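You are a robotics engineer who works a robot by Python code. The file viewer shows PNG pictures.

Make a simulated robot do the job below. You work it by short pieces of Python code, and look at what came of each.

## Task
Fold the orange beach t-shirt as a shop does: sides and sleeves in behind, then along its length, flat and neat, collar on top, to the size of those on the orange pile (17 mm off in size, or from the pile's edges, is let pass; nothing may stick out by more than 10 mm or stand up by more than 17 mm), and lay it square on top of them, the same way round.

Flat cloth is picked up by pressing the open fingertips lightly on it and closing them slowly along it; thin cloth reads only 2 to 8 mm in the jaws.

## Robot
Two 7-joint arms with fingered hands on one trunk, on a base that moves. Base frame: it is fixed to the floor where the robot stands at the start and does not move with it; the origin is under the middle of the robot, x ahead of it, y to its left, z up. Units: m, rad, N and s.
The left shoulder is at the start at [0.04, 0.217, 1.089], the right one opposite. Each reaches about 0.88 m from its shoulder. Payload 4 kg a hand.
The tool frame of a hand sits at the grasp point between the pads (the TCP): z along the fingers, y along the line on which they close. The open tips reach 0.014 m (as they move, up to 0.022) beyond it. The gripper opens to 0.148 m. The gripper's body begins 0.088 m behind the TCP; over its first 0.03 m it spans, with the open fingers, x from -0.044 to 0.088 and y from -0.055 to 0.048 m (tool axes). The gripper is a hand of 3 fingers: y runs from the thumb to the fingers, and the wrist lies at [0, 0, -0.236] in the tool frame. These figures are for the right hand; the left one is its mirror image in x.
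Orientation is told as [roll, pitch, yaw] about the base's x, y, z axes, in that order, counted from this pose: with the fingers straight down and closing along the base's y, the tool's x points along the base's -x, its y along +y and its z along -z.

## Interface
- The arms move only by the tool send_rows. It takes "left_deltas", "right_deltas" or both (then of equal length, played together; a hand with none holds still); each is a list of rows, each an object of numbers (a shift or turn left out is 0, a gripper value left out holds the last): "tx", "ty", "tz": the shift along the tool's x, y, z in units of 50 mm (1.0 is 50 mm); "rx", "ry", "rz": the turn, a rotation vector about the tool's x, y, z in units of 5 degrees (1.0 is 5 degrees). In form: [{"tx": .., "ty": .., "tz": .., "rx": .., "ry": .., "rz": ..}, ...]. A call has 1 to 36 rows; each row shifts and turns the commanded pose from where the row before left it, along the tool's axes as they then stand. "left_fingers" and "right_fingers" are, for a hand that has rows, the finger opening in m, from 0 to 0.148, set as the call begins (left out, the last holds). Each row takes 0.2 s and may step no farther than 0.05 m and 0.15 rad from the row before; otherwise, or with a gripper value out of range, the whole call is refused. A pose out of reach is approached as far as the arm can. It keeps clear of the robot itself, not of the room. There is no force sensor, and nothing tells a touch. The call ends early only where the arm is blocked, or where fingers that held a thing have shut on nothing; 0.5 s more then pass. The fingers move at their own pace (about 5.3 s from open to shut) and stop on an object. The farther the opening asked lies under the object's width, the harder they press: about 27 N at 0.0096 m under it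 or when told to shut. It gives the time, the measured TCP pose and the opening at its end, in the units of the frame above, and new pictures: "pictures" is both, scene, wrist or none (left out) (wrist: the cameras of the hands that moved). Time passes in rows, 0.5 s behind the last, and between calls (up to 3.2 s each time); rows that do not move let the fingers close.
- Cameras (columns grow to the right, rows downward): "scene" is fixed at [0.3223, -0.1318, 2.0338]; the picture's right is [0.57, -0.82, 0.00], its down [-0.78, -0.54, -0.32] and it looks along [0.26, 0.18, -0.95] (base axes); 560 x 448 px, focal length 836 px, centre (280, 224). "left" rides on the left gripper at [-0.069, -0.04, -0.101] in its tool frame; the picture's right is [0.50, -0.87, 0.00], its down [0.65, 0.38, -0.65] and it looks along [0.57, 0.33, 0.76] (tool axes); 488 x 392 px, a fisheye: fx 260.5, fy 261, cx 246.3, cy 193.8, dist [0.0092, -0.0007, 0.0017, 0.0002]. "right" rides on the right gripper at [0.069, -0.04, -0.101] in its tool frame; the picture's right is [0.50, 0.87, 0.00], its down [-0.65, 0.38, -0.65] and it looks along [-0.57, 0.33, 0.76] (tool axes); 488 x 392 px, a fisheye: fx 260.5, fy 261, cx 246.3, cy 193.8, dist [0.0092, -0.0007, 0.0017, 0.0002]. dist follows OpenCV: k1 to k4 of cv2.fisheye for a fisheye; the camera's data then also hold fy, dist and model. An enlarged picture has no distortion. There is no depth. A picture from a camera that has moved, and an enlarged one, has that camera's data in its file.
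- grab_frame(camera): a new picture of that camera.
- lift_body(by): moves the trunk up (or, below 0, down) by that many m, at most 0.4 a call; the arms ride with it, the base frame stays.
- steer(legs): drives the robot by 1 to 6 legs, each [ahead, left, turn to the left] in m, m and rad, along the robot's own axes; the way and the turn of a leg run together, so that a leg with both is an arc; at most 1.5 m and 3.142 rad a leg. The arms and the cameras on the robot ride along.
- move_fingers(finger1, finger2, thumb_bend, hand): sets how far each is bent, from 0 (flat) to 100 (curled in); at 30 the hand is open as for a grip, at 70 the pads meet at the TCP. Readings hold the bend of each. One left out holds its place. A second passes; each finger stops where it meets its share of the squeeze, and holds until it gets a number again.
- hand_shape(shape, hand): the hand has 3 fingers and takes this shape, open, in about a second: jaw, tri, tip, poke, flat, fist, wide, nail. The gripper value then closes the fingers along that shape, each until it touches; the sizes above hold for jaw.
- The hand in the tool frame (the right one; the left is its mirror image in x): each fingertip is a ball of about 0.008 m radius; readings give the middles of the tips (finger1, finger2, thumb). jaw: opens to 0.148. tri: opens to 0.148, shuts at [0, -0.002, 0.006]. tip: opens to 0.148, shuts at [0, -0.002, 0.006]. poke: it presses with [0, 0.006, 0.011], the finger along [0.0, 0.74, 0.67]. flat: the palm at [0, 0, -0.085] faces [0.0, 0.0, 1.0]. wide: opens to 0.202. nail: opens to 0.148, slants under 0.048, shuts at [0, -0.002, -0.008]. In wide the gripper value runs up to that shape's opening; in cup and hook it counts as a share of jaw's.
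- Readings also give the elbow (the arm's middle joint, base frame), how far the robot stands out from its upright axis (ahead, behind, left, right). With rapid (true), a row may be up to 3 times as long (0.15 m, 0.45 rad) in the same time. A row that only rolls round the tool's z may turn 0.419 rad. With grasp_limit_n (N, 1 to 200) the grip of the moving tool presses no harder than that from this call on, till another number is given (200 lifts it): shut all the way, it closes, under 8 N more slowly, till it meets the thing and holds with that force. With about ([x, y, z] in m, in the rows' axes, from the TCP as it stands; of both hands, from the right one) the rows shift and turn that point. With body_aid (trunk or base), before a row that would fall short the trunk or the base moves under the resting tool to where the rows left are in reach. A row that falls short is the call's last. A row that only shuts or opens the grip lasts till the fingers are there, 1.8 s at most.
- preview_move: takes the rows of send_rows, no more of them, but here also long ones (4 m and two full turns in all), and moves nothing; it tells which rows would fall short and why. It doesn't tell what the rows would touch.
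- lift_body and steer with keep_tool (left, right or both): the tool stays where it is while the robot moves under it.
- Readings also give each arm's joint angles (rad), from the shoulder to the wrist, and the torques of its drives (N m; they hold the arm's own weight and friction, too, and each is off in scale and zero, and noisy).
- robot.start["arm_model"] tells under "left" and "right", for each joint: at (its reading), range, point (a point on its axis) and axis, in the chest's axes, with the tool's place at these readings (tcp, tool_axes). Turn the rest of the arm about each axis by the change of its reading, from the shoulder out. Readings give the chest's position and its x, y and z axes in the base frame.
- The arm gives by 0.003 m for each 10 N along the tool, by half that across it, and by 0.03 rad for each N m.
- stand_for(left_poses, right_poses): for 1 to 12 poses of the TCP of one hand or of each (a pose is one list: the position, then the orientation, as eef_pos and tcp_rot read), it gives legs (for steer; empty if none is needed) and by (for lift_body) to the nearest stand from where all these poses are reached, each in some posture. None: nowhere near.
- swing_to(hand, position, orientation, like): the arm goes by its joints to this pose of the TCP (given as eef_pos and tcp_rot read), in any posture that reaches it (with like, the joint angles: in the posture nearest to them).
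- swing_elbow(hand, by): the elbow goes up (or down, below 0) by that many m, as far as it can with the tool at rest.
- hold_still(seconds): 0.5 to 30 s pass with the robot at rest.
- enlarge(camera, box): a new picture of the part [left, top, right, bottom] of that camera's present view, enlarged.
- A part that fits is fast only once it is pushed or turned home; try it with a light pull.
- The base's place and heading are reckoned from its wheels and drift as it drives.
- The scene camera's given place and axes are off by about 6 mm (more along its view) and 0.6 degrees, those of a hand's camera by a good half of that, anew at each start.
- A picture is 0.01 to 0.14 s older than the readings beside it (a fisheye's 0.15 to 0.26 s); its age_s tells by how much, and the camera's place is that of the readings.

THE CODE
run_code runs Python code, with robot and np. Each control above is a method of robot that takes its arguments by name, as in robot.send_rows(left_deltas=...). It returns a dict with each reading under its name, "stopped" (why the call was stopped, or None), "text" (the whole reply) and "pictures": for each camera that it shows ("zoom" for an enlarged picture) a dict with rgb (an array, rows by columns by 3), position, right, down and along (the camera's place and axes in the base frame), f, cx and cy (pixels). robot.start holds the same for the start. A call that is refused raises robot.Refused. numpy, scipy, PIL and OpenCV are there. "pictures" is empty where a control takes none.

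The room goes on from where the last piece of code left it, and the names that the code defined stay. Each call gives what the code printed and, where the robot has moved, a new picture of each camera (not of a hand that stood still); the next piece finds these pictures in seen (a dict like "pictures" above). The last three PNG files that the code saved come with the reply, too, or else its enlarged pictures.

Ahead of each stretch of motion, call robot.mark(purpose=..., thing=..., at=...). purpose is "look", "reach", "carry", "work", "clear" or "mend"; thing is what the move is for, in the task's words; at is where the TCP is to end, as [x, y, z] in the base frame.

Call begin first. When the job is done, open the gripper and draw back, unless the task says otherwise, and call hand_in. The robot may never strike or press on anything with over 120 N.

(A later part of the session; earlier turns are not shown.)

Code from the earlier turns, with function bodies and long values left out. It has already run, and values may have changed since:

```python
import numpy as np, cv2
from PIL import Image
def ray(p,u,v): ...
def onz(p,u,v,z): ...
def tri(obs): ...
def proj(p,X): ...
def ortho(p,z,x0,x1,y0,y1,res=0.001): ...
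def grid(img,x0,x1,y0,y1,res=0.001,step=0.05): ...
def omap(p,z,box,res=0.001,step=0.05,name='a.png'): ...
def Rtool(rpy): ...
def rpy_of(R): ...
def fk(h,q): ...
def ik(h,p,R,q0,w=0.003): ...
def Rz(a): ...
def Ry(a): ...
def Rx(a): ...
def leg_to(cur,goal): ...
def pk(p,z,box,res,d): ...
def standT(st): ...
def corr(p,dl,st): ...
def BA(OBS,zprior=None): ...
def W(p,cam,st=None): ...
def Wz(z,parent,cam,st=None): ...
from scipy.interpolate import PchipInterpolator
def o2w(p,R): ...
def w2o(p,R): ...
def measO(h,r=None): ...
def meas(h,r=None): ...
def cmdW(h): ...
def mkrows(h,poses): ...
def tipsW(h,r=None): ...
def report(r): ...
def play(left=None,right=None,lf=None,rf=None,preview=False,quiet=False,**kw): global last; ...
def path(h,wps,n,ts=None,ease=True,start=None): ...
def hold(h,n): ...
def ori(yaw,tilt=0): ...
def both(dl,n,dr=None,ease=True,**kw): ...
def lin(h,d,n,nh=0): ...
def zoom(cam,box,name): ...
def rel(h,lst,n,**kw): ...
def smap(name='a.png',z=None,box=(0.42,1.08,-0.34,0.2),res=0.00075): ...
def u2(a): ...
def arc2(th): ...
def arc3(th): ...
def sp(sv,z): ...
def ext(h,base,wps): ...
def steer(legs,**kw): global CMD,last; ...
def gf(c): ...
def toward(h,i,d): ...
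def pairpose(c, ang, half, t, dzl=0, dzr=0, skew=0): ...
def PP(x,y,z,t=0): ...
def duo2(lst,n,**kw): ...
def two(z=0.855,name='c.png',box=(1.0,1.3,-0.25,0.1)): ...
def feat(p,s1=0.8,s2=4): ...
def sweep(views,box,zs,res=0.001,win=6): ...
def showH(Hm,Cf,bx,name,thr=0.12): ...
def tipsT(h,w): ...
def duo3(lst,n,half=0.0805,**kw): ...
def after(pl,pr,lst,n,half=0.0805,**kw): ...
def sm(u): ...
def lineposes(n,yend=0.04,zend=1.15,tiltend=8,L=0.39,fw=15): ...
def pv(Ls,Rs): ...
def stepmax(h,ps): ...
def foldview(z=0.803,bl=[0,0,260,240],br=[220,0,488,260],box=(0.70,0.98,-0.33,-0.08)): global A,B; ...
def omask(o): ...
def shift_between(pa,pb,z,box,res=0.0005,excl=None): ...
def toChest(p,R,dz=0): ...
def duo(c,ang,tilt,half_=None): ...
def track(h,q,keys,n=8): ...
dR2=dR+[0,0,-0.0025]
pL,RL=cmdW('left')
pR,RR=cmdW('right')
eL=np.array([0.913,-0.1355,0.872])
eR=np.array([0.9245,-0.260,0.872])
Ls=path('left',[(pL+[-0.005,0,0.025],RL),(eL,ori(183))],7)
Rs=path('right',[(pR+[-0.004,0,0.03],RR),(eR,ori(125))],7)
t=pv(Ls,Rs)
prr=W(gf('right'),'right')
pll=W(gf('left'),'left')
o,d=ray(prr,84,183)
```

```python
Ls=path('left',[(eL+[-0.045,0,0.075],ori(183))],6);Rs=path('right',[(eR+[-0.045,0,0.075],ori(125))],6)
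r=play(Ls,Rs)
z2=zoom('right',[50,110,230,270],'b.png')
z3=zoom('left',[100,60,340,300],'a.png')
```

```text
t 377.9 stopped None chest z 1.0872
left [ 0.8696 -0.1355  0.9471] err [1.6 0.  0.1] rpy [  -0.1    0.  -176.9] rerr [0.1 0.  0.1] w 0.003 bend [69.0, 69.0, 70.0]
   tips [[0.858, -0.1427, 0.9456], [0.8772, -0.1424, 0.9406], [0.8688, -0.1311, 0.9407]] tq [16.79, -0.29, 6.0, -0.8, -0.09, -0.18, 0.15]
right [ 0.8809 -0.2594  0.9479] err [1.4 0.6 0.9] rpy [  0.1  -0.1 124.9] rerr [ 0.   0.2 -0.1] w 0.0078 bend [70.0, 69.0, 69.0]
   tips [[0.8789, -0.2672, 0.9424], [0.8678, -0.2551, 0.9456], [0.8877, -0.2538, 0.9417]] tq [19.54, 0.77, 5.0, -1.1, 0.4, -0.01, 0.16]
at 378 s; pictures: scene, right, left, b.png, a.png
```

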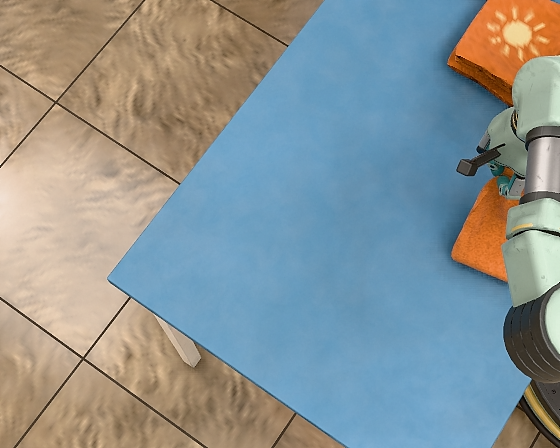

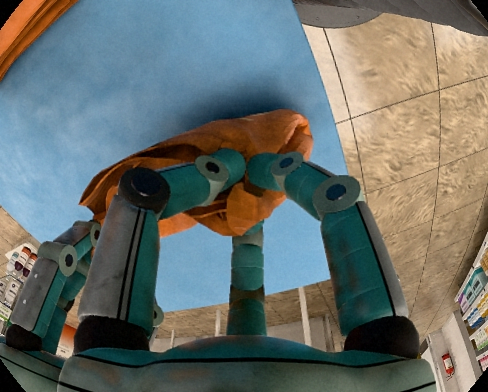

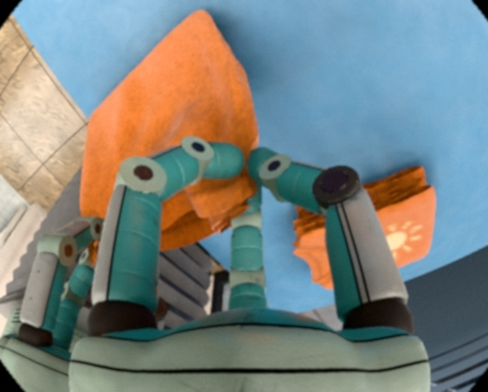

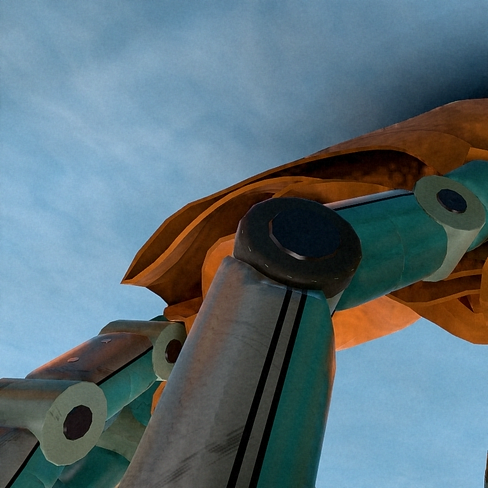

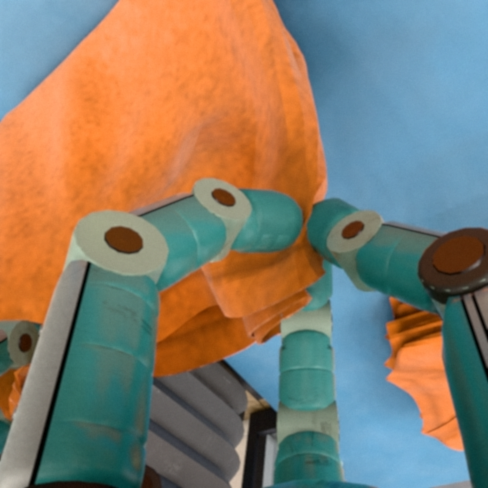

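```python
half=0.0625
def duo(c,ang,tilt,half_=None):
    hf=half_ or half;e=Rz(ang)@np.array([0,1.,0]);T_=Rz(ang-90)@Rx(tilt)@Rz(90)
    return (np.array(c)+e*hf,T_@ori(178)),(np.array(c)-e*hf,T_@ori(120))
def dpath(keys,n,ts,ease=True):
    # keys: (x,y,z,ang,tilt), first is the start
    K=np.array(keys,float);T=np.r_[0,ts];u=np.arange(1,n+1)/n
    if ease:u=0.5*u+0.5*(3*u*u-2*u**3)
    V=PchipInterpolator(T/T[-1],K)(np.clip(u,0,1));P=[duo(v[:3],v[3],v[4]) for v in V]
    return [p[0] for p in P],[p[1] for p in P]
c0=(cmdW('left')[0]+cmdW('right')[0])/2;print(c0)
for tilt in (15,25,35,45):
  for back in (0,0.06):
    s=np.array([0,back,0])
    K=[duo(np.array([0.87,-0.19,1.03])+s,8,0),duo(np.array([0.96,-0.12,1.07])+s,45,5),duo(np.array([1.06,-0.04,1.07])+s,75,12),duo(np.array([1.145,0.03,1.06])+s,90,20),duo(np.array([1.145,-0.06,0.96])+s,90,tilt),duo(np.array([1.145,-0.148,0.878])+s,90,tilt),duo(np.array([1.145,-0.20,0.885])+s,90,tilt)]
    print(tilt,back,pv([k[0] for k in K],[k[1] for k in K]))
```

```text
[ 0.8738 -0.1978  0.947 ]
15 0 every row is in reach
15 0.06 every row is in reach
25 0 right hand would fall short: row 7 (row 7: joint 4 at its end (1 is at the shoulder); short by 0.016 m and 0.0 rad; the last pose is in reach with the trunk moved by -0.1 m; with body_aid the robot looks for a place from which the rows are in reach)
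25 0.06 every row is in reach
35 0 right hand would fall short: row 7 (row 7: joint 4, 5 at its end (1 is at the shoulder); short by 0.051 m and 0.0 rad; the last pose is in reach with the trunk moved by 0.15 m; with body_aid the robot looks for a place from which the rows are in reach)
35 0.06 every row is in reach
45 0 left hand would fall short: row 6, 7 (row 6: joint 5, 7 at its end (1 is at the shoulder); short by 0.036 m and 0.0 rad; the last pose is in reach with the trunk moved by -0.05 m; with body_aid the robot looks for a place from which the rows are in reach)
right hand would fall short: row 6, 7 (row 6: joint 4, 5 at its end (1 is at the shoulder); short by 0.041 m and 0.0 rad; the last pose is in reach with the trunk moved by 0.2 m; with body_aid the robot looks for a place from which the rows are in reach)
45 0.06 left hand would fall short: row 7 (row 7: joint 5, 7 at its end (1 is at the shoulder); short by 0.045 m and 0.017 rad; the last pose is in reach with the trunk moved by 0.1 m; with body_aid the robot looks for a place from which the rows are in reach)
right hand would fall short: row 6, 7 (row 6: joint 5 at its end (1 is at the shoulder); short by 0.013 m and 0.0 rad; the last pose is in reach with the trunk moved by 0.1 m; with body_aid the robot looks for a place from which the rows are in reach)
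at 378 s; pictures: scene
```

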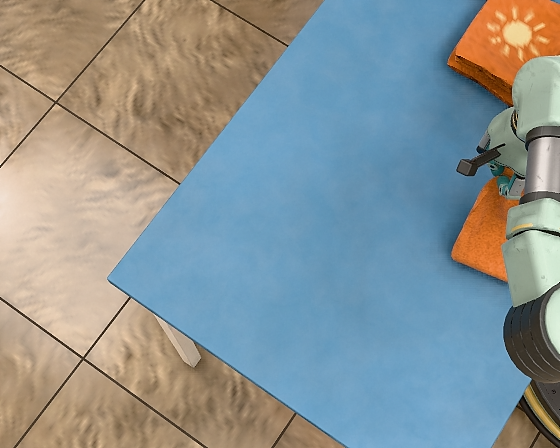

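```python
keys=[(*c0,5.3,0),(0.855,-0.19,1.025,10,0),(0.93,-0.13,1.075,42,4),(1.05,-0.03,1.08,76,12),(1.145,0.052,1.065,90,20)]
Ls,Rs=dpath(keys,28,[0.2,0.45,0.72,1.0])
print(stepmax('left',Ls),stepmax('right',Rs));t=pv(Ls,Rs);print(t)
if t.startswith('every'):
    r=play(Ls,Rs)
    z1=zoom('scene',[430,0,560,130],'a.png')
    z3=zoom('left',[60,0,400,300],'b.png')
    z2=zoom('right',[60,0,400,300],'c.png')
```

```text
(np.float64(0.021746865348418257), np.float64(0.11935500521671463)) (np.float64(0.034037578668350055), np.float64(0.11935500521671479))
every row is in reach
t 385.1 stopped None chest z 1.0874
left [1.0852 0.0516 1.0655] err [ 2.7 -0.4  0.5] rpy [ -1.1  20.2 -92.5] rerr [ 0.3  0.3 -0.2] w 0.0027 bend [69.0, 69.0, 70.0]
   tips [[1.0885, 0.0403, 1.0585], [1.0933, 0.058, 1.0601], [1.0808, 0.0535, 1.0594]] tq [18.2, 4.62, 5.27, -0.95, -0.43, -0.44, 0.2]
right [1.2099 0.0524 1.0668] err [2.4 0.4 1.8] rpy [ -17.7    9.9 -151.7] rerr [ 0.2  0.  -0.2] w 0.0076 bend [70.0, 68.0, 69.0]
   tips [[1.2158, 0.0515, 1.0599], [1.2016, 0.0417, 1.0615], [1.2049, 0.0613, 1.0635]] tq [24.25, -1.23, 4.38, -2.56, 0.18, -0.35, 0.22]
at 386 s; pictures: scene, right, left, a.png, b.png, c.png
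```

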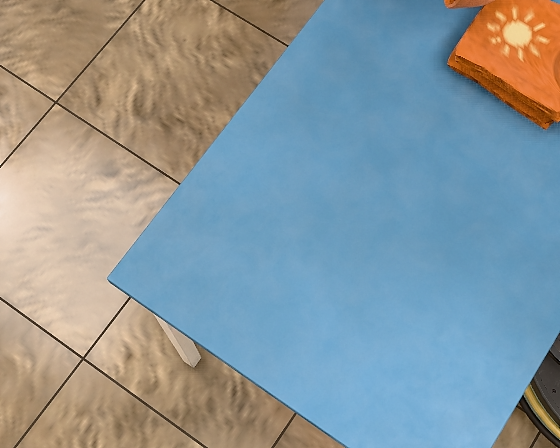

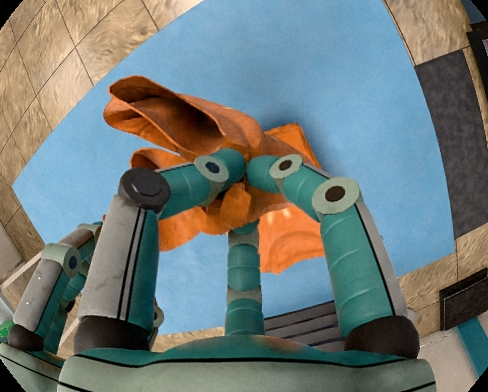

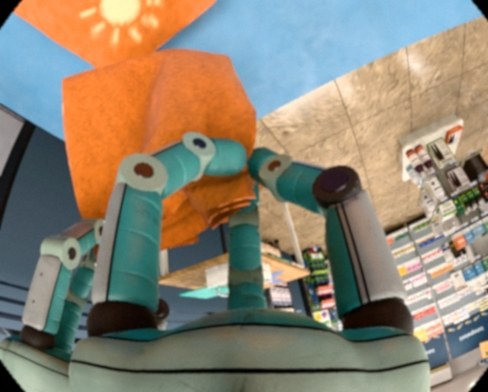

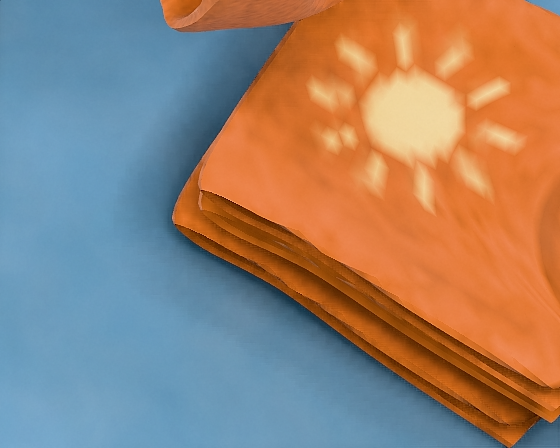

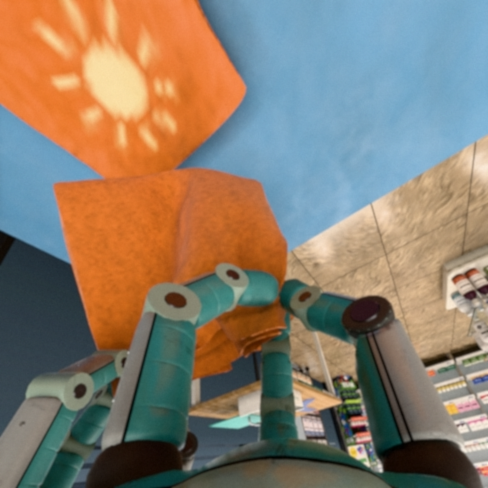

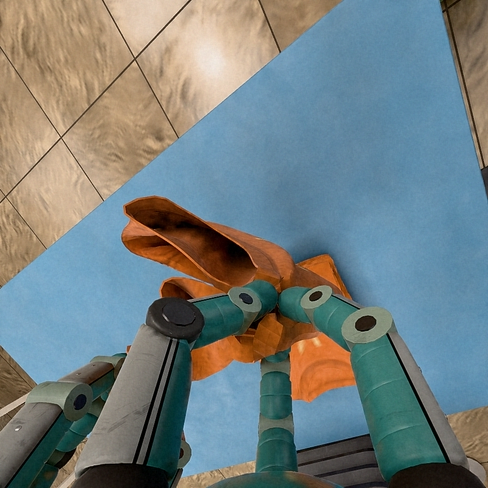

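```python
prr=W(gf('right'),'right');pll=W(gf('left'),'left');pss=W(gf('scene'),'scene')
print(prr['position'],pll['position'])
for nm,px in (('collar tip',(110,88)),('shoulder',(104,113))):
    o,d=ray(prr,*px)
    for z in (1.06,1.04,1.02,1.0,0.98,0.96):
        X=o+d*(z-o[2])/d[2];print(nm,X.round(3),round(np.linalg.norm(X-[1.205,0.065,1.058]),3),proj(pll,X[None])[0].round())
C=Wz(z1,gf('scene'),'scene');A=Wz(z3,gf('left'),'left')
print('fold left corner',tri([(C,178,31),(A,261,181)]))
for px in ((54,184),(190,168)):
    o,d=ray(A,*px)
    for z in (0.91,0.89,0.87):print(px,(o+d*(z-o[2])/d[2]).round(3))
z2=zoom('right',[80,50,290,250],'c.png')
```

```text
[1.2503 0.0813 1.1835] [ 1.0447 -0.0443  1.1373]
collar tip [1.167 0.134 1.06 ] 0.079 [215. 253.]
collar tip [1.153 0.142 1.04 ] 0.095 [230. 229.]
collar tip [1.139 0.151 1.02 ] 0.114 [243. 208.]
collar tip [1.126 0.159 1.   ] 0.136 [255. 188.]
collar tip [1.112 0.168 0.98 ] 0.159 [267. 170.]
collar tip [1.099 0.176 0.96 ] 0.182 [277. 154.]
shoulder [1.155 0.124 1.06 ] 0.078 [220. 246.]
shoulder [1.139 0.131 1.04 ] 0.095 [236. 220.]
shoulder [1.123 0.138 1.02 ] 0.116 [251. 196.]
shoulder [1.108 0.145 1.   ] 0.139 [265. 174.]
shoulder [1.092 0.152 0.98 ] 0.162 [277. 154.]
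shoulder [1.077 0.159 0.96 ] 0.187 [288. 136.]
fold left corner (array([1.0835, 0.0745, 0.9019]), [0.0043, 0.0043])
(54, 184) [ 1.22  -0.023  0.91 ]
(54, 184) [ 1.236 -0.021  0.89 ]
(54, 184) [ 1.251 -0.019  0.87 ]
(190, 168) [1.127 0.03  0.91 ]
(190, 168) [1.134 0.037 0.89 ]
(190, 168) [1.141 0.043 0.87 ]
at 386 s; pictures: c.png
```

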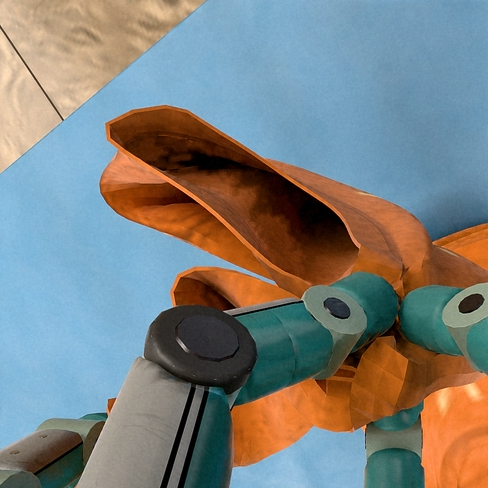

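```python
keys=[(1.145,0.052,1.065,90,20),(1.143,0.105,1.045,98,27),(1.143,0.108,1.005,98,28),(1.143,0.065,0.995,94,26),(1.143,0.005,0.99,90,25)]
Ls,Rs=dpath(keys,16,[0.3,0.48,0.72,1.0])
print(stepmax('left',Ls),stepmax('right',Rs));t=pv(Ls,Rs);print(t)
if t.startswith('every'):
    r=play(Ls,Rs)
    z1=zoom('scene',[430,0,560,130],'a.png')
    z3=zoom('left',[40,0,400,300],'b.png')
    z2=zoom('right',[60,0,400,300],'c.png')
```

```text
(np.float64(0.021192433861304615), np.float64(0.042638504188856126)) (np.float64(0.021192433861304615), np.float64(0.04263850418885621))
every row is in reach
t 389.5 stopped None chest z 1.0868
left [1.083  0.0037 0.9908] err [ 2.5 -1.3  0.8] rpy [ -1.1  25.  -92.4] rerr [ 0.   0.1 -0.2] w 0.0027 bend [69.0, 69.0, 70.0]
   tips [[1.0863, -0.007, 0.9829], [1.0911, 0.0105, 0.986], [1.0786, 0.0061, 0.9849]] tq [18.88, 3.89, 6.72, -0.65, -0.41, -0.39, 0.13]
right [1.2079 0.006  0.9913] err [2.4 1.  1.3] rpy [ -22.2   12.1 -152.6] rerr [ 0.1  0.2 -0.2] w 0.0073 bend [70.0, 68.0, 69.0]
   tips [[1.2137, 0.0057, 0.9843], [1.1995, -0.0042, 0.9851], [1.2029, 0.0152, 0.9888]] tq [22.02, -1.02, 5.17, -1.53, 0.15, -0.24, 0.23]
at 390 s; pictures: scene, right, left, a.png, b.png, c.png
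```

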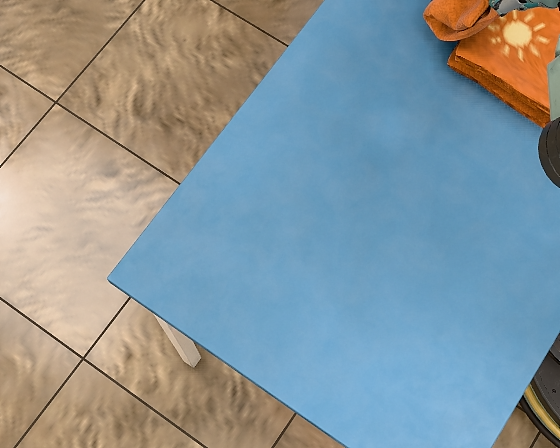

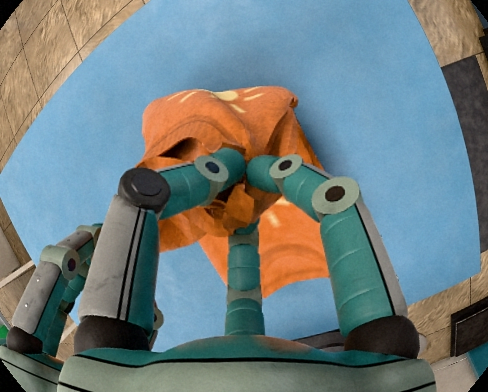

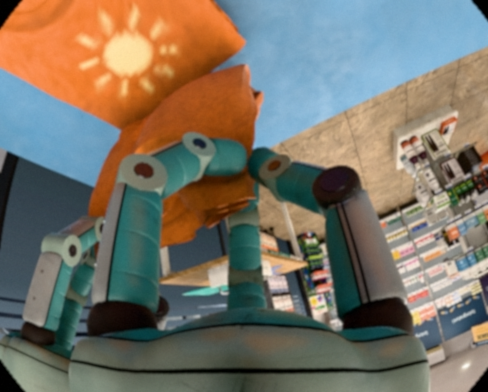

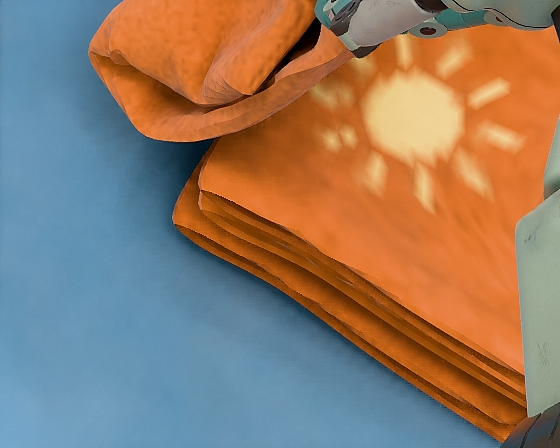

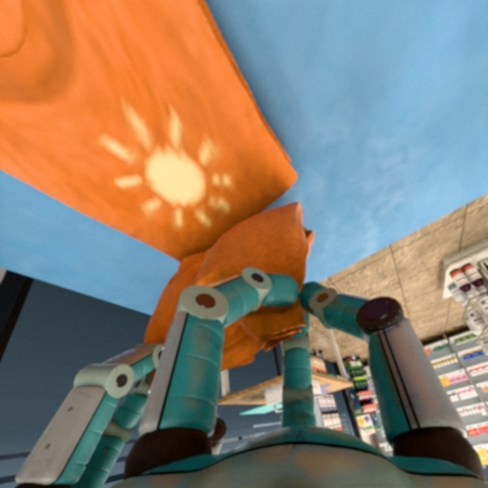

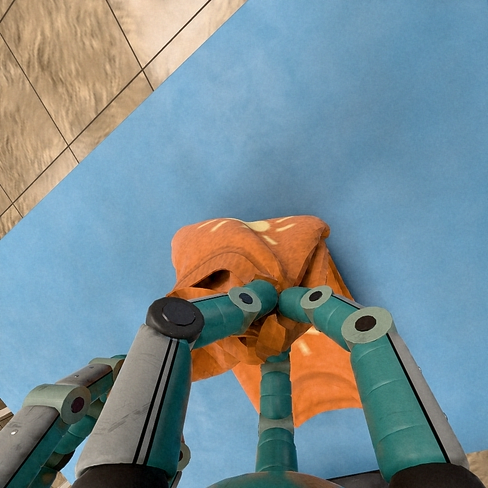

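```python
C=Wz(z1,gf('scene'),'scene');A=Wz(z3,gf('left'),'left');B=Wz(z2,gf('right'),'right')
print('kink',tri([(C,150,138),(A,299,203)]))
print('corner',tri([(C,90,47),(A,313,233)]))
print('corner r',tri([(C,90,47),(B,172,250)]))
for px in ((328,230),(250,225)):
    o,d=ray(B,*px)
    for z in (0.90,0.88,0.86,0.84,0.82):print(px,(o+d*(z-o[2])/d[2]).round(3))
z2=zoom('right',[120,60,340,260],'c.png')
z1=zoom('scene',[410,0,510,70],'a.png')
z3=zoom('left',[80,40,300,250],'b.png')
```

```text
kink (array([1.0753, 0.0666, 0.8252]), [0.002, 0.002])
corner (array([1.0845, 0.1088, 0.8398]), [0.0054, 0.0054])
corner r (array([1.0841, 0.1044, 0.8474]), [0.0059, 0.0059])
(328, 230) [1.248 0.033 0.9  ]
(328, 230) [1.248 0.034 0.88 ]
(328, 230) [1.248 0.035 0.86 ]
(328, 230) [1.248 0.036 0.84 ]
(328, 230) [1.248 0.037 0.82 ]
(250, 225) [1.194 0.067 0.9  ]
(250, 225) [1.188 0.071 0.88 ]
(250, 225) [1.183 0.075 0.86 ]
(250, 225) [1.178 0.079 0.84 ]
(250, 225) [1.173 0.083 0.82 ]
at 390 s; pictures: c.png, a.png, b.png
```

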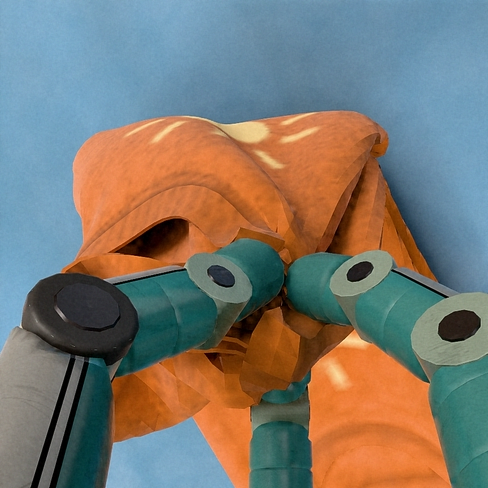

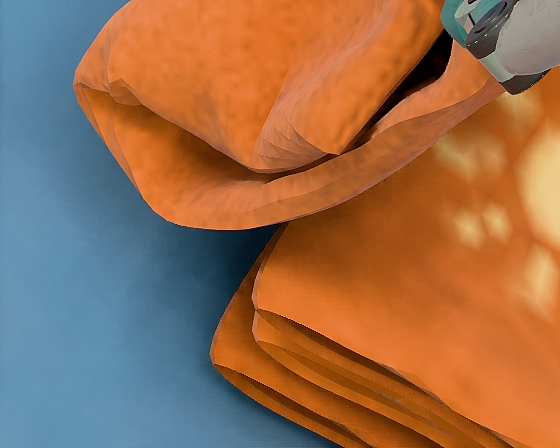

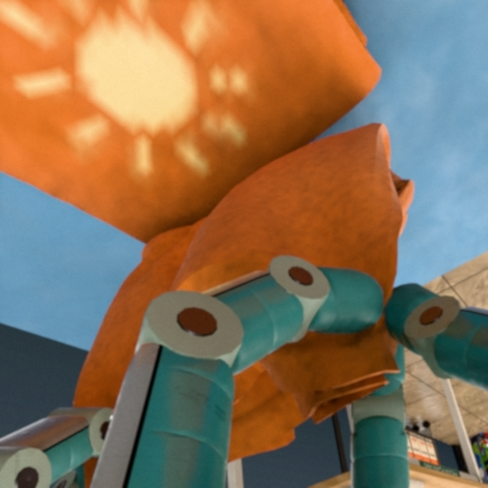

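```python
keys=[(1.143,0.005,0.99,90,25),(1.141,-0.05,0.962,90,27),(1.139,-0.087,0.926,90,29),(1.139,-0.103,0.893,90,30)]
Ls,Rs=dpath(keys,12,[0.4,0.75,1.0])
t=pv(Ls,Rs);print(t)
if t.startswith('every'):
    r=play(Ls,Rs)
    z1=zoom('scene',[420,0,560,140],'a.png')
    z3=zoom('left',[40,0,400,300],'b.png')
    z2=zoom('right',[40,0,400,300],'c.png')
```

```text
every row is in reach
t 393.8 stopped None chest z 1.0876
left [ 1.0783 -0.1033  0.8933] err [ 1.8 -0.3  0.3] rpy [ -1.2  29.7 -92.6] rerr [-0.3  0.1 -0.3] w 0.0027 bend [69.0, 69.0, 70.0]
   tips [[1.0815, -0.1134, 0.8846], [1.0864, -0.0962, 0.8891], [1.0739, -0.1004, 0.8876]] tq [16.2, 1.89, 6.71, 0.26, -0.52, -0.37, 0.15]
right [ 1.2035 -0.1029  0.8942] err [2.  0.1 1.2] rpy [ -26.8   14.7 -153.6] rerr [ 0.3 -0.1 -0.1] w 0.0073 bend [70.0, 68.0, 69.0]
   tips [[1.2094, -0.1025, 0.8873], [1.1952, -0.1124, 0.8871], [1.1985, -0.0934, 0.8925]] tq [17.95, -0.12, 4.6, -0.53, 0.11, -0.21, 0.19]
at 394 s; pictures: scene, right, left, a.png, b.png, c.png
```

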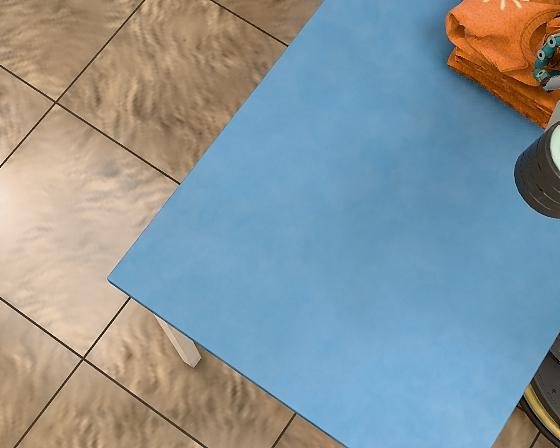

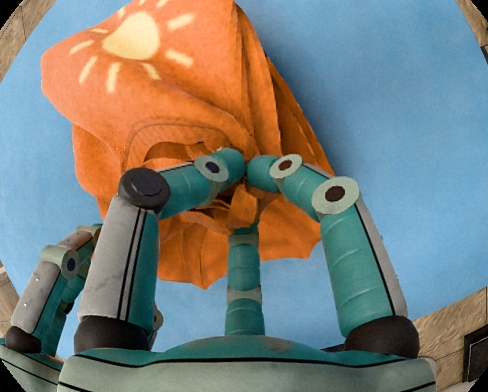

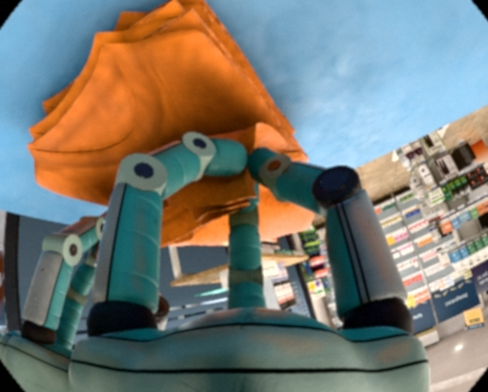

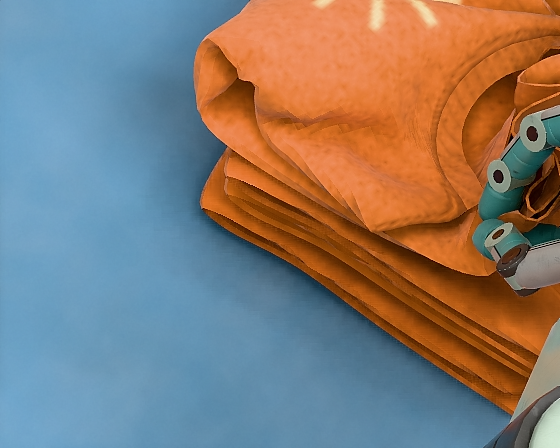

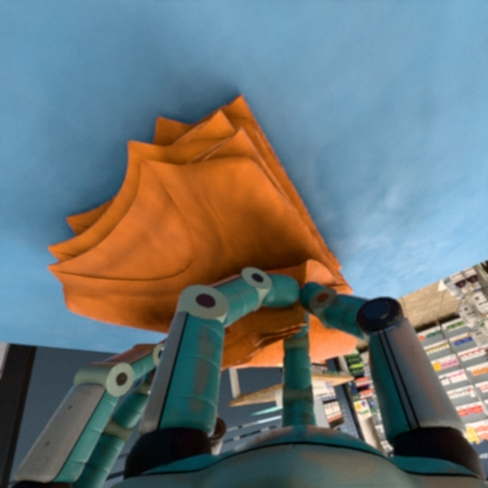

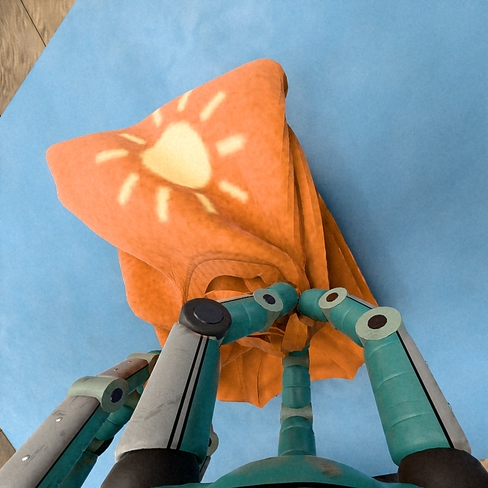

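```python
C=Wz(z1,gf('scene'),'scene');A=Wz(z3,gf('left'),'left');B=Wz(z2,gf('right'),'right')
print('bulge top',tri([(C,207,39),(B,48,150)]))
print('shoulder corner',tri([(C,372,231),(B,133,310)]))
bx=(1.0,1.3,-0.25,0.12)
omap(B,0.865,bx,0.0005,0.02,'c.png');a_=np.array(Image.open('c.png'));omap(C,0.865,bx,0.0005,0.02,'c.png')
Image.fromarray(np.hstack([a_,np.array(Image.open('c.png'))])).save('c.png')
z4=zoom('scene',[490,10,560,100],'a.png')
z5=zoom('right',[100,90,340,300],'b.png')
```

```text
bulge top (array([1.0884, 0.071 , 0.883 ]), [0.0004, 0.0004])
shoulder corner (array([ 1.0566, -0.0453,  0.8603]), [0.0025, 0.0025])
at 394 s; pictures: c.png, a.png, b.png
```

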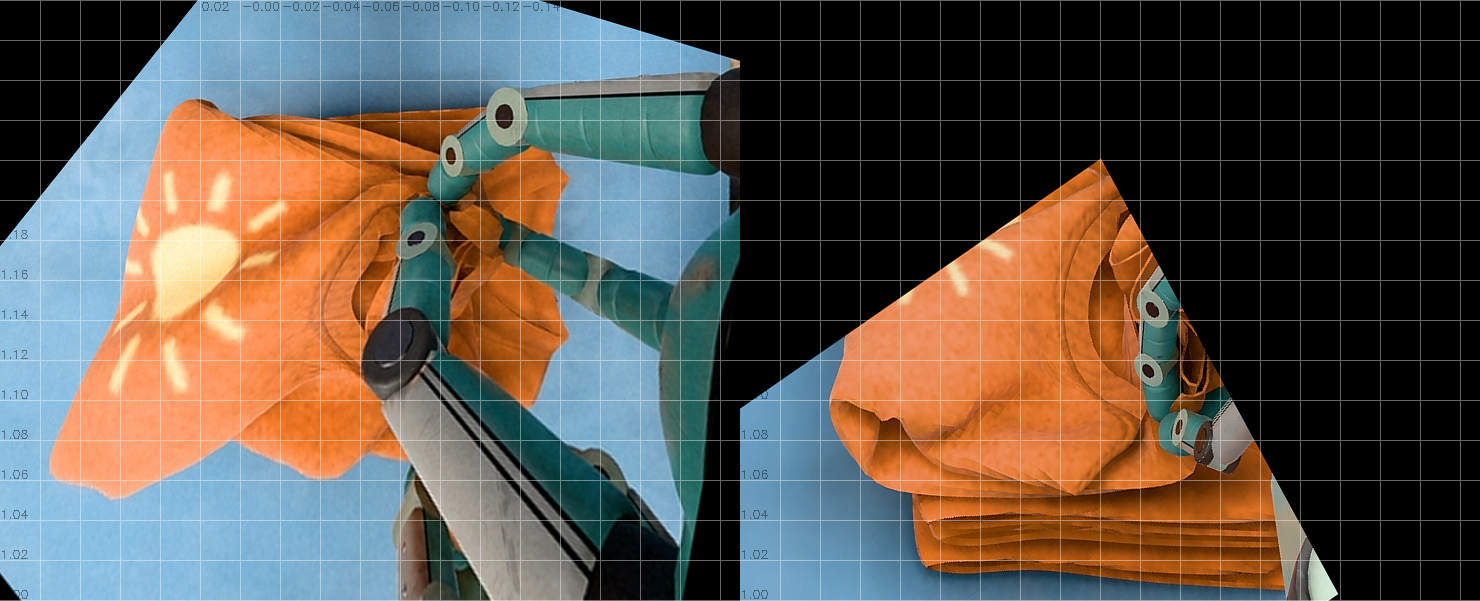

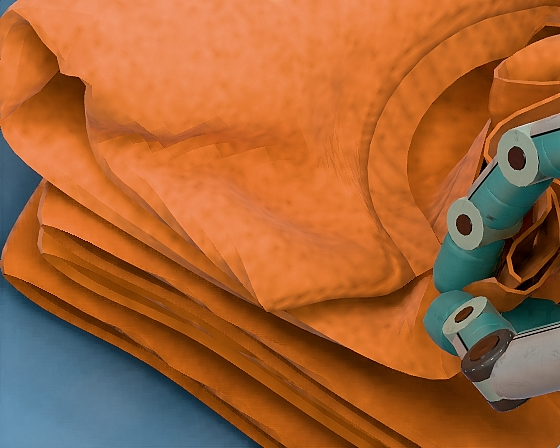

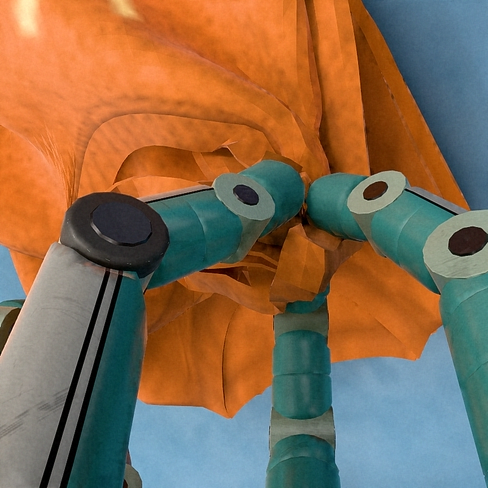

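```python
keys=[(1.139,-0.103,0.893,90,30),(1.139,-0.120,0.872,98,30)]
Ls,Rs=dpath(keys,6,[1.0])
t=pv(Ls,Rs);print(t)
def pilemap(z=0.86,bs=[420,0,560,140],br=[40,0,400,300],name='c.png'):
    global B,C,z1,z2
    z1=robot.enlarge(camera='scene',box=bs)['pictures']['zoom'];z2=robot.enlarge(camera='right',box=br)['pictures']['zoom']
    C=Wz(z1,gf('scene'),'scene');B=Wz(z2,gf('right'),'right')
    Image.fromarray(z1['rgb']).save('a.png');Image.fromarray(z2['rgb']).save('b.png')
    bx=(1.0,1.3,-0.25,0.12);ims=[]
    for p in (B,C):
        omap(p,z,bx,0.0005,0.02,name);im=np.array(Image.open(name))
        cv2.rectangle(im,(int((0.12-0.038)/0.0005),int((1.3-1.24)/0.0005)),(int((0.12+0.182)/0.0005),int((1.3-1.06)/0.0005)),(0,255,0),1);ims.append(im)
    Image.fromarray(np.hstack(ims)).save(name)
if t.startswith('every'):
    r=play(Ls,Rs);pilemap()
```

```text
every row is in reach
t 395.6 stopped None chest z 1.0876
left [ 1.0789 -0.1288  0.8723] err [ 1.8 -0.1  0.3] rpy [ -1.3  30.  -84.6] rerr [ 0.   0.1 -0.2] w 0.0027 bend [69.0, 69.0, 70.0]
   tips [[1.0835, -0.1383, 0.8635], [1.086, -0.1206, 0.8681], [1.0741, -0.1266, 0.8666]] tq [15.22, 2.43, 6.79, 0.3, -0.31, -0.29, 0.13]
right [ 1.2029 -0.1107  0.8731] err [2.  0.6 1.1] rpy [ -26.7   14.3 -145.6] rerr [ 0.   0.2 -0.1] w 0.0073 bend [70.0, 68.0, 69.0]
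   tips [[1.2086, -0.1096, 0.8661], [1.1959, -0.1214, 0.8661], [1.1966, -0.1021, 0.8714]] tq [16.51, -0.93, 4.17, -0.48, 0.2, -0.24, 0.21]
at 396 s; pictures: scene, right, left, a.png, b.png, c.png
```

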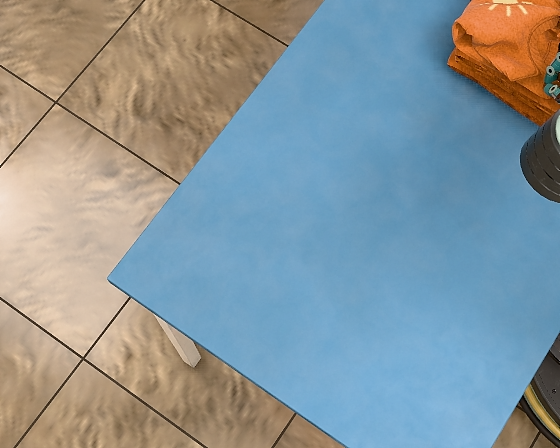

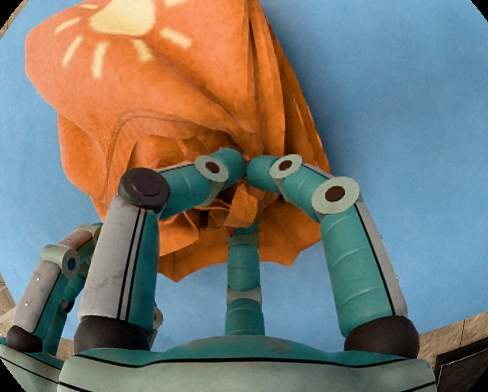

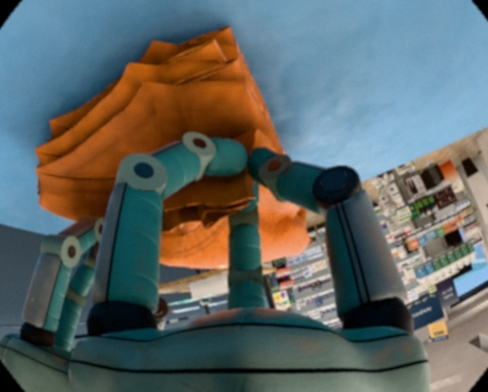

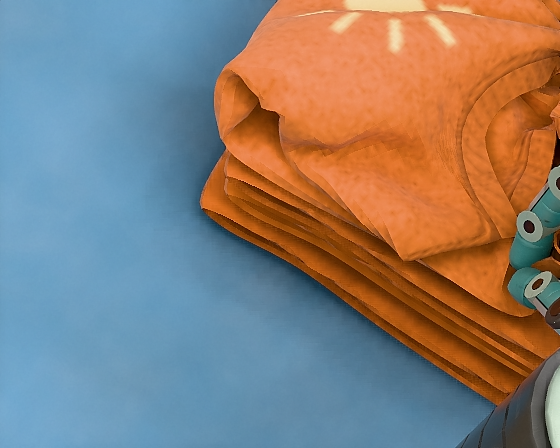

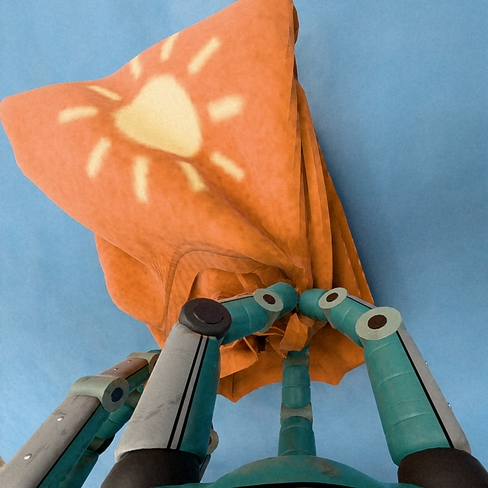

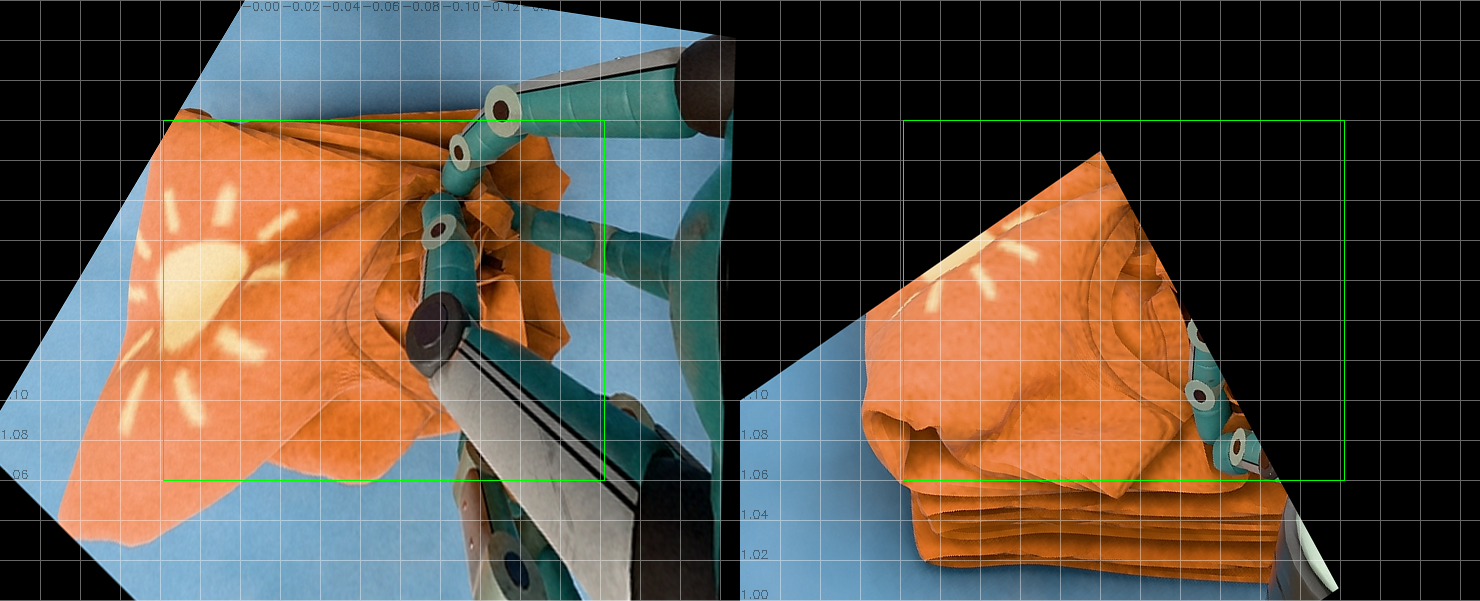

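```python
pL,RL=cmdW('left');pR,RR=cmdW('right')
robot.mark(purpose="clear",thing="folded orange t-shirt, let go and stroke the ends down",at=list(w2o(pR+[0,-0.10,0.04],np.eye(3))[0]))
RL2=duo([0,0,0],94,14)[0][1];RR2=duo([0,0,0],94,12)[1][1]
RLm=duo([0,0,0],96,24)[0][1];RRm=duo([0,0,0],96,23)[1][1]
Ls=path('left',[(pL+[-0.002,-0.008,0.001],RL)],4,ease=False);Rs=path('right',[(pR+[0.003,-0.008,0.001],RR)],4,ease=False)
Ls+=path('left',[(pL+[-0.005,-0.040,0.0],RLm),(pL+[-0.004,-0.078,-0.003],RL2),(pL+[-0.004,-0.082,0.035],RL2)],14,ts=[0.4,0.8,1.0],start=Ls[-1],ease=False)
Rs+=path('right',[(pR+[0.008,-0.048,0.0],RRm),(pR+[0.010,-0.094,-0.002],RR2),(pR+[0.010,-0.096,0.035],RR2)],14,ts=[0.4,0.8,1.0],start=Rs[-1],ease=False)
t=pv(Ls,Rs);print(t)
if t.startswith('every'):
    r=play(Ls,Rs,lf=0.03,rf=0.03);pilemap(br=[0,0,400,260])
```

```text
every row is in reach
t 400.2 stopped None chest z 1.0882
left [ 1.0743 -0.2114  0.9077] err [ 1.2 -0.7  0.7] rpy [ -0.4  13.9 -88. ] rerr [-0.1 -0.1  0. ] w 0.0297 bend [62.0, 62.0, 62.0]
   tips [[1.0867, -0.2289, 0.8973], [1.0853, -0.1897, 0.9061], [1.0514, -0.2103, 0.9021]] tq [14.8, 2.08, 6.03, -0.25, -0.32, -0.17, 0.24]
right [ 1.213  -0.2072  0.9085] err [2.1 0.1 1.5] rpy [ -10.7    5.7 -146.4] rerr [0.1 0.4 0.2] w 0.0305 bend [62.0, 62.0, 62.0]
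   tips [[1.2361, -0.2034, 0.9029], [1.2027, -0.2257, 0.8984], [1.2002, -0.1885, 0.9074]] tq [16.49, -0.77, 3.61, -1.64, 0.19, -0.17, 0.17]
at 400 s; pictures: scene, right, left, a.png, b.png, c.png
```

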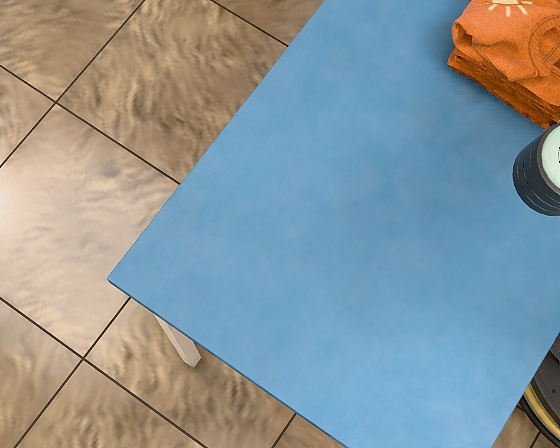

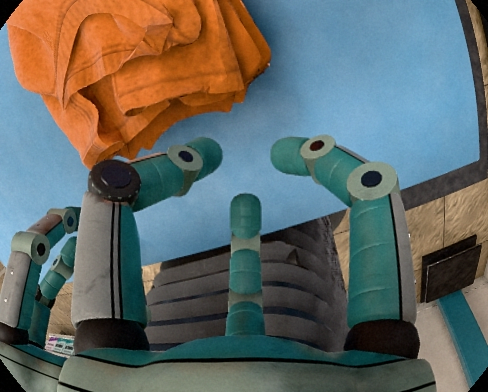

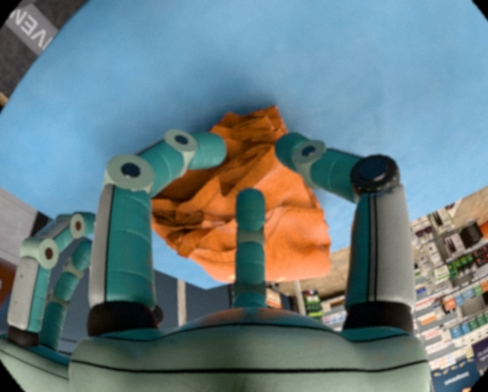

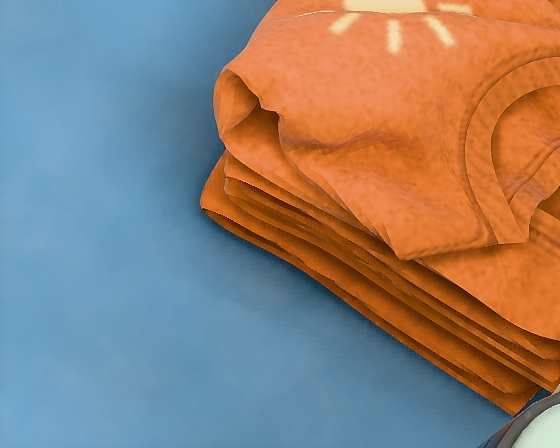

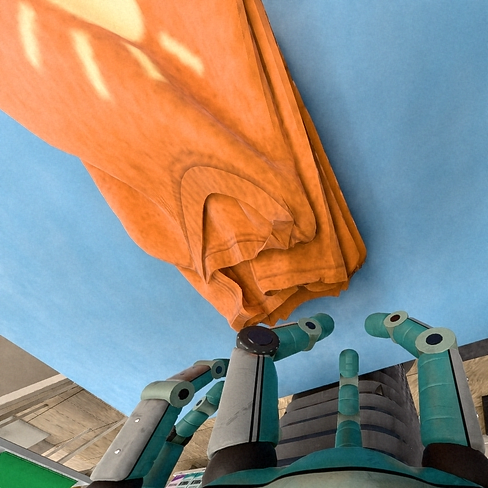

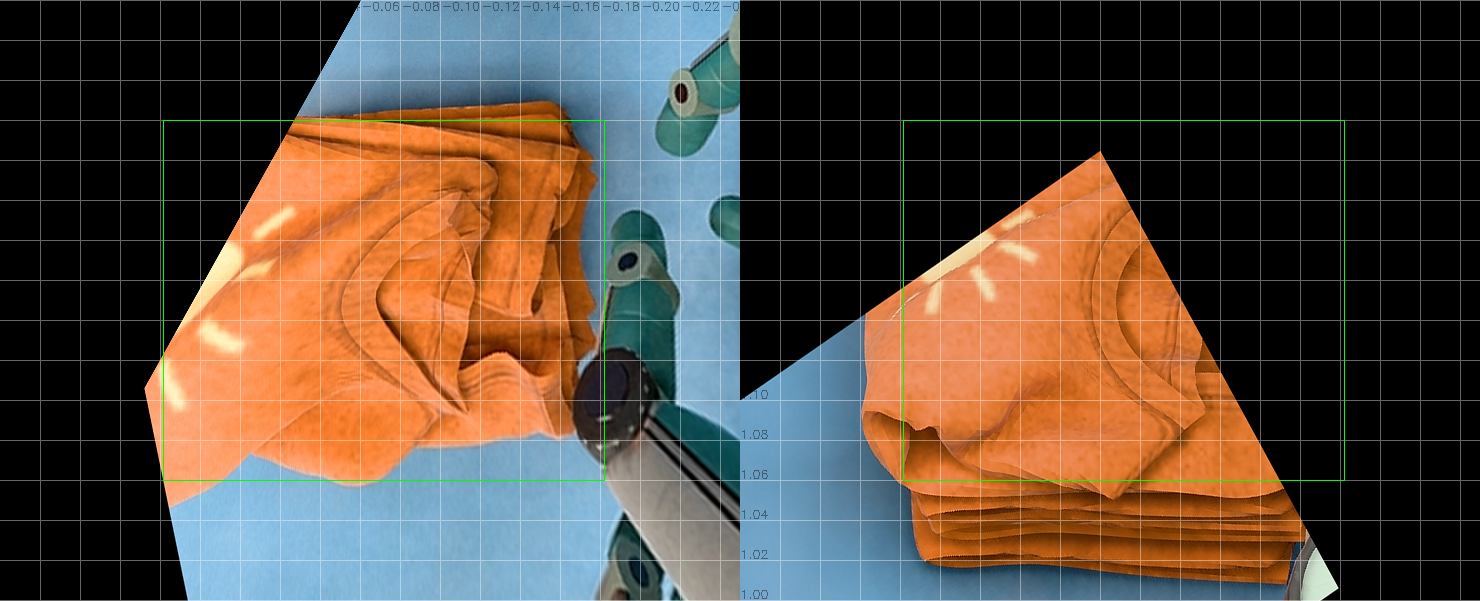

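```python
zr=zoom('right',[20,0,260,170],'a.png')
zl=zoom('left',[140,140,340,300],'b.png')
zs=zoom('scene',[490,20,560,110],'c.png')
Br=Wz(zr,gf('right'),'right');Al=Wz(zl,gf('left'),'left');Cs=Wz(zs,gf('scene'),'scene')
```

```text
at 400 s; pictures: a.png, b.png, c.png
```

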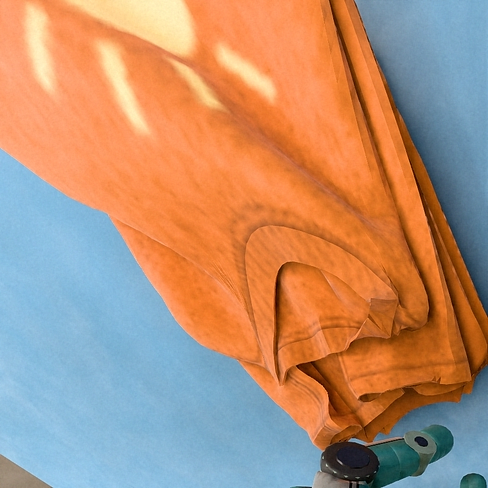

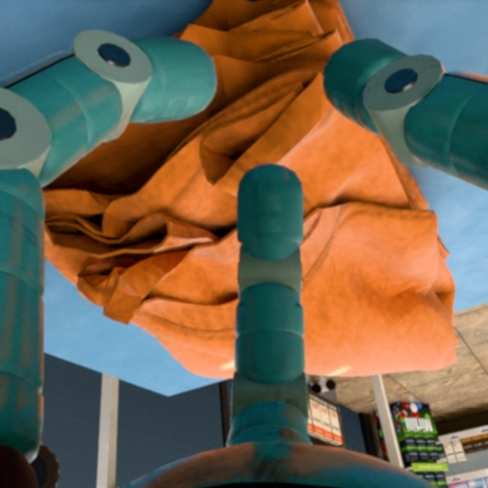

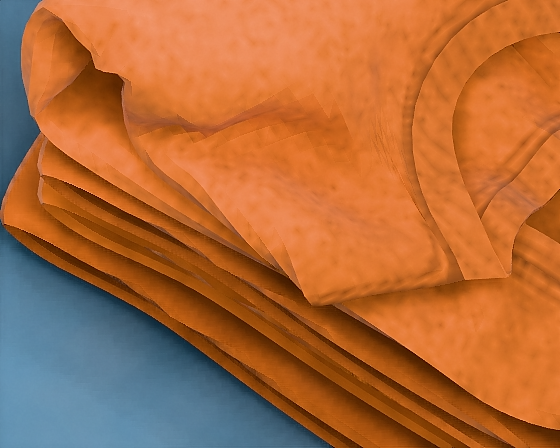

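```python
print('L collar tip',tri([(Br,281,385),(Cs,509,276)]))
print('L band seam',tri([(Br,264,368),(Cs,465,279)]))
print('L corner',tri([(Br,192,338),(Cs,312,304),(Al,435,213)]))
print('R collar tip',tri([(Br,372,299),(Al,128,322)]),tri([(Br,398,302),(Al,106,314)]))
print('R corner',tri([(Br,427,318),(Al,78,272)]))
print('hem R corner',tri([(Br,472,378),(Al,46,192)]))
print('hem L flap corner',tri([(Br,335,420),(Al,203,160)]))
print('neck front',tri([(Br,288,262),(Cs,520,42)]))
```

```text
L collar tip (array([ 1.0941, -0.1136,  0.8603]), [0.0006, 0.0006])
L band seam (array([ 1.0882, -0.1007,  0.8568]), [0.0015, 0.0015])
L corner (array([ 1.054 , -0.0647,  0.8566]), [0.0023, 0.0024, 0.0004])
R collar tip (array([ 1.1954, -0.1085,  0.8792]), [0.0029, 0.0029]) (array([ 1.2052, -0.1134,  0.8737]), [0.0038, 0.0038])
R corner (array([ 1.2129, -0.1237,  0.8546]), [0.0026, 0.0026])
hem R corner (array([ 1.2136, -0.1612,  0.8286]), [0.0124, 0.0124])
hem L flap corner (array([ 1.1174, -0.1552,  0.8586]), [0.0048, 0.0048])
neck front (array([ 1.1624, -0.0755,  0.8718]), [0.0002, 0.0002])
at 400 s; pictures: none, as the robot has not moved
```

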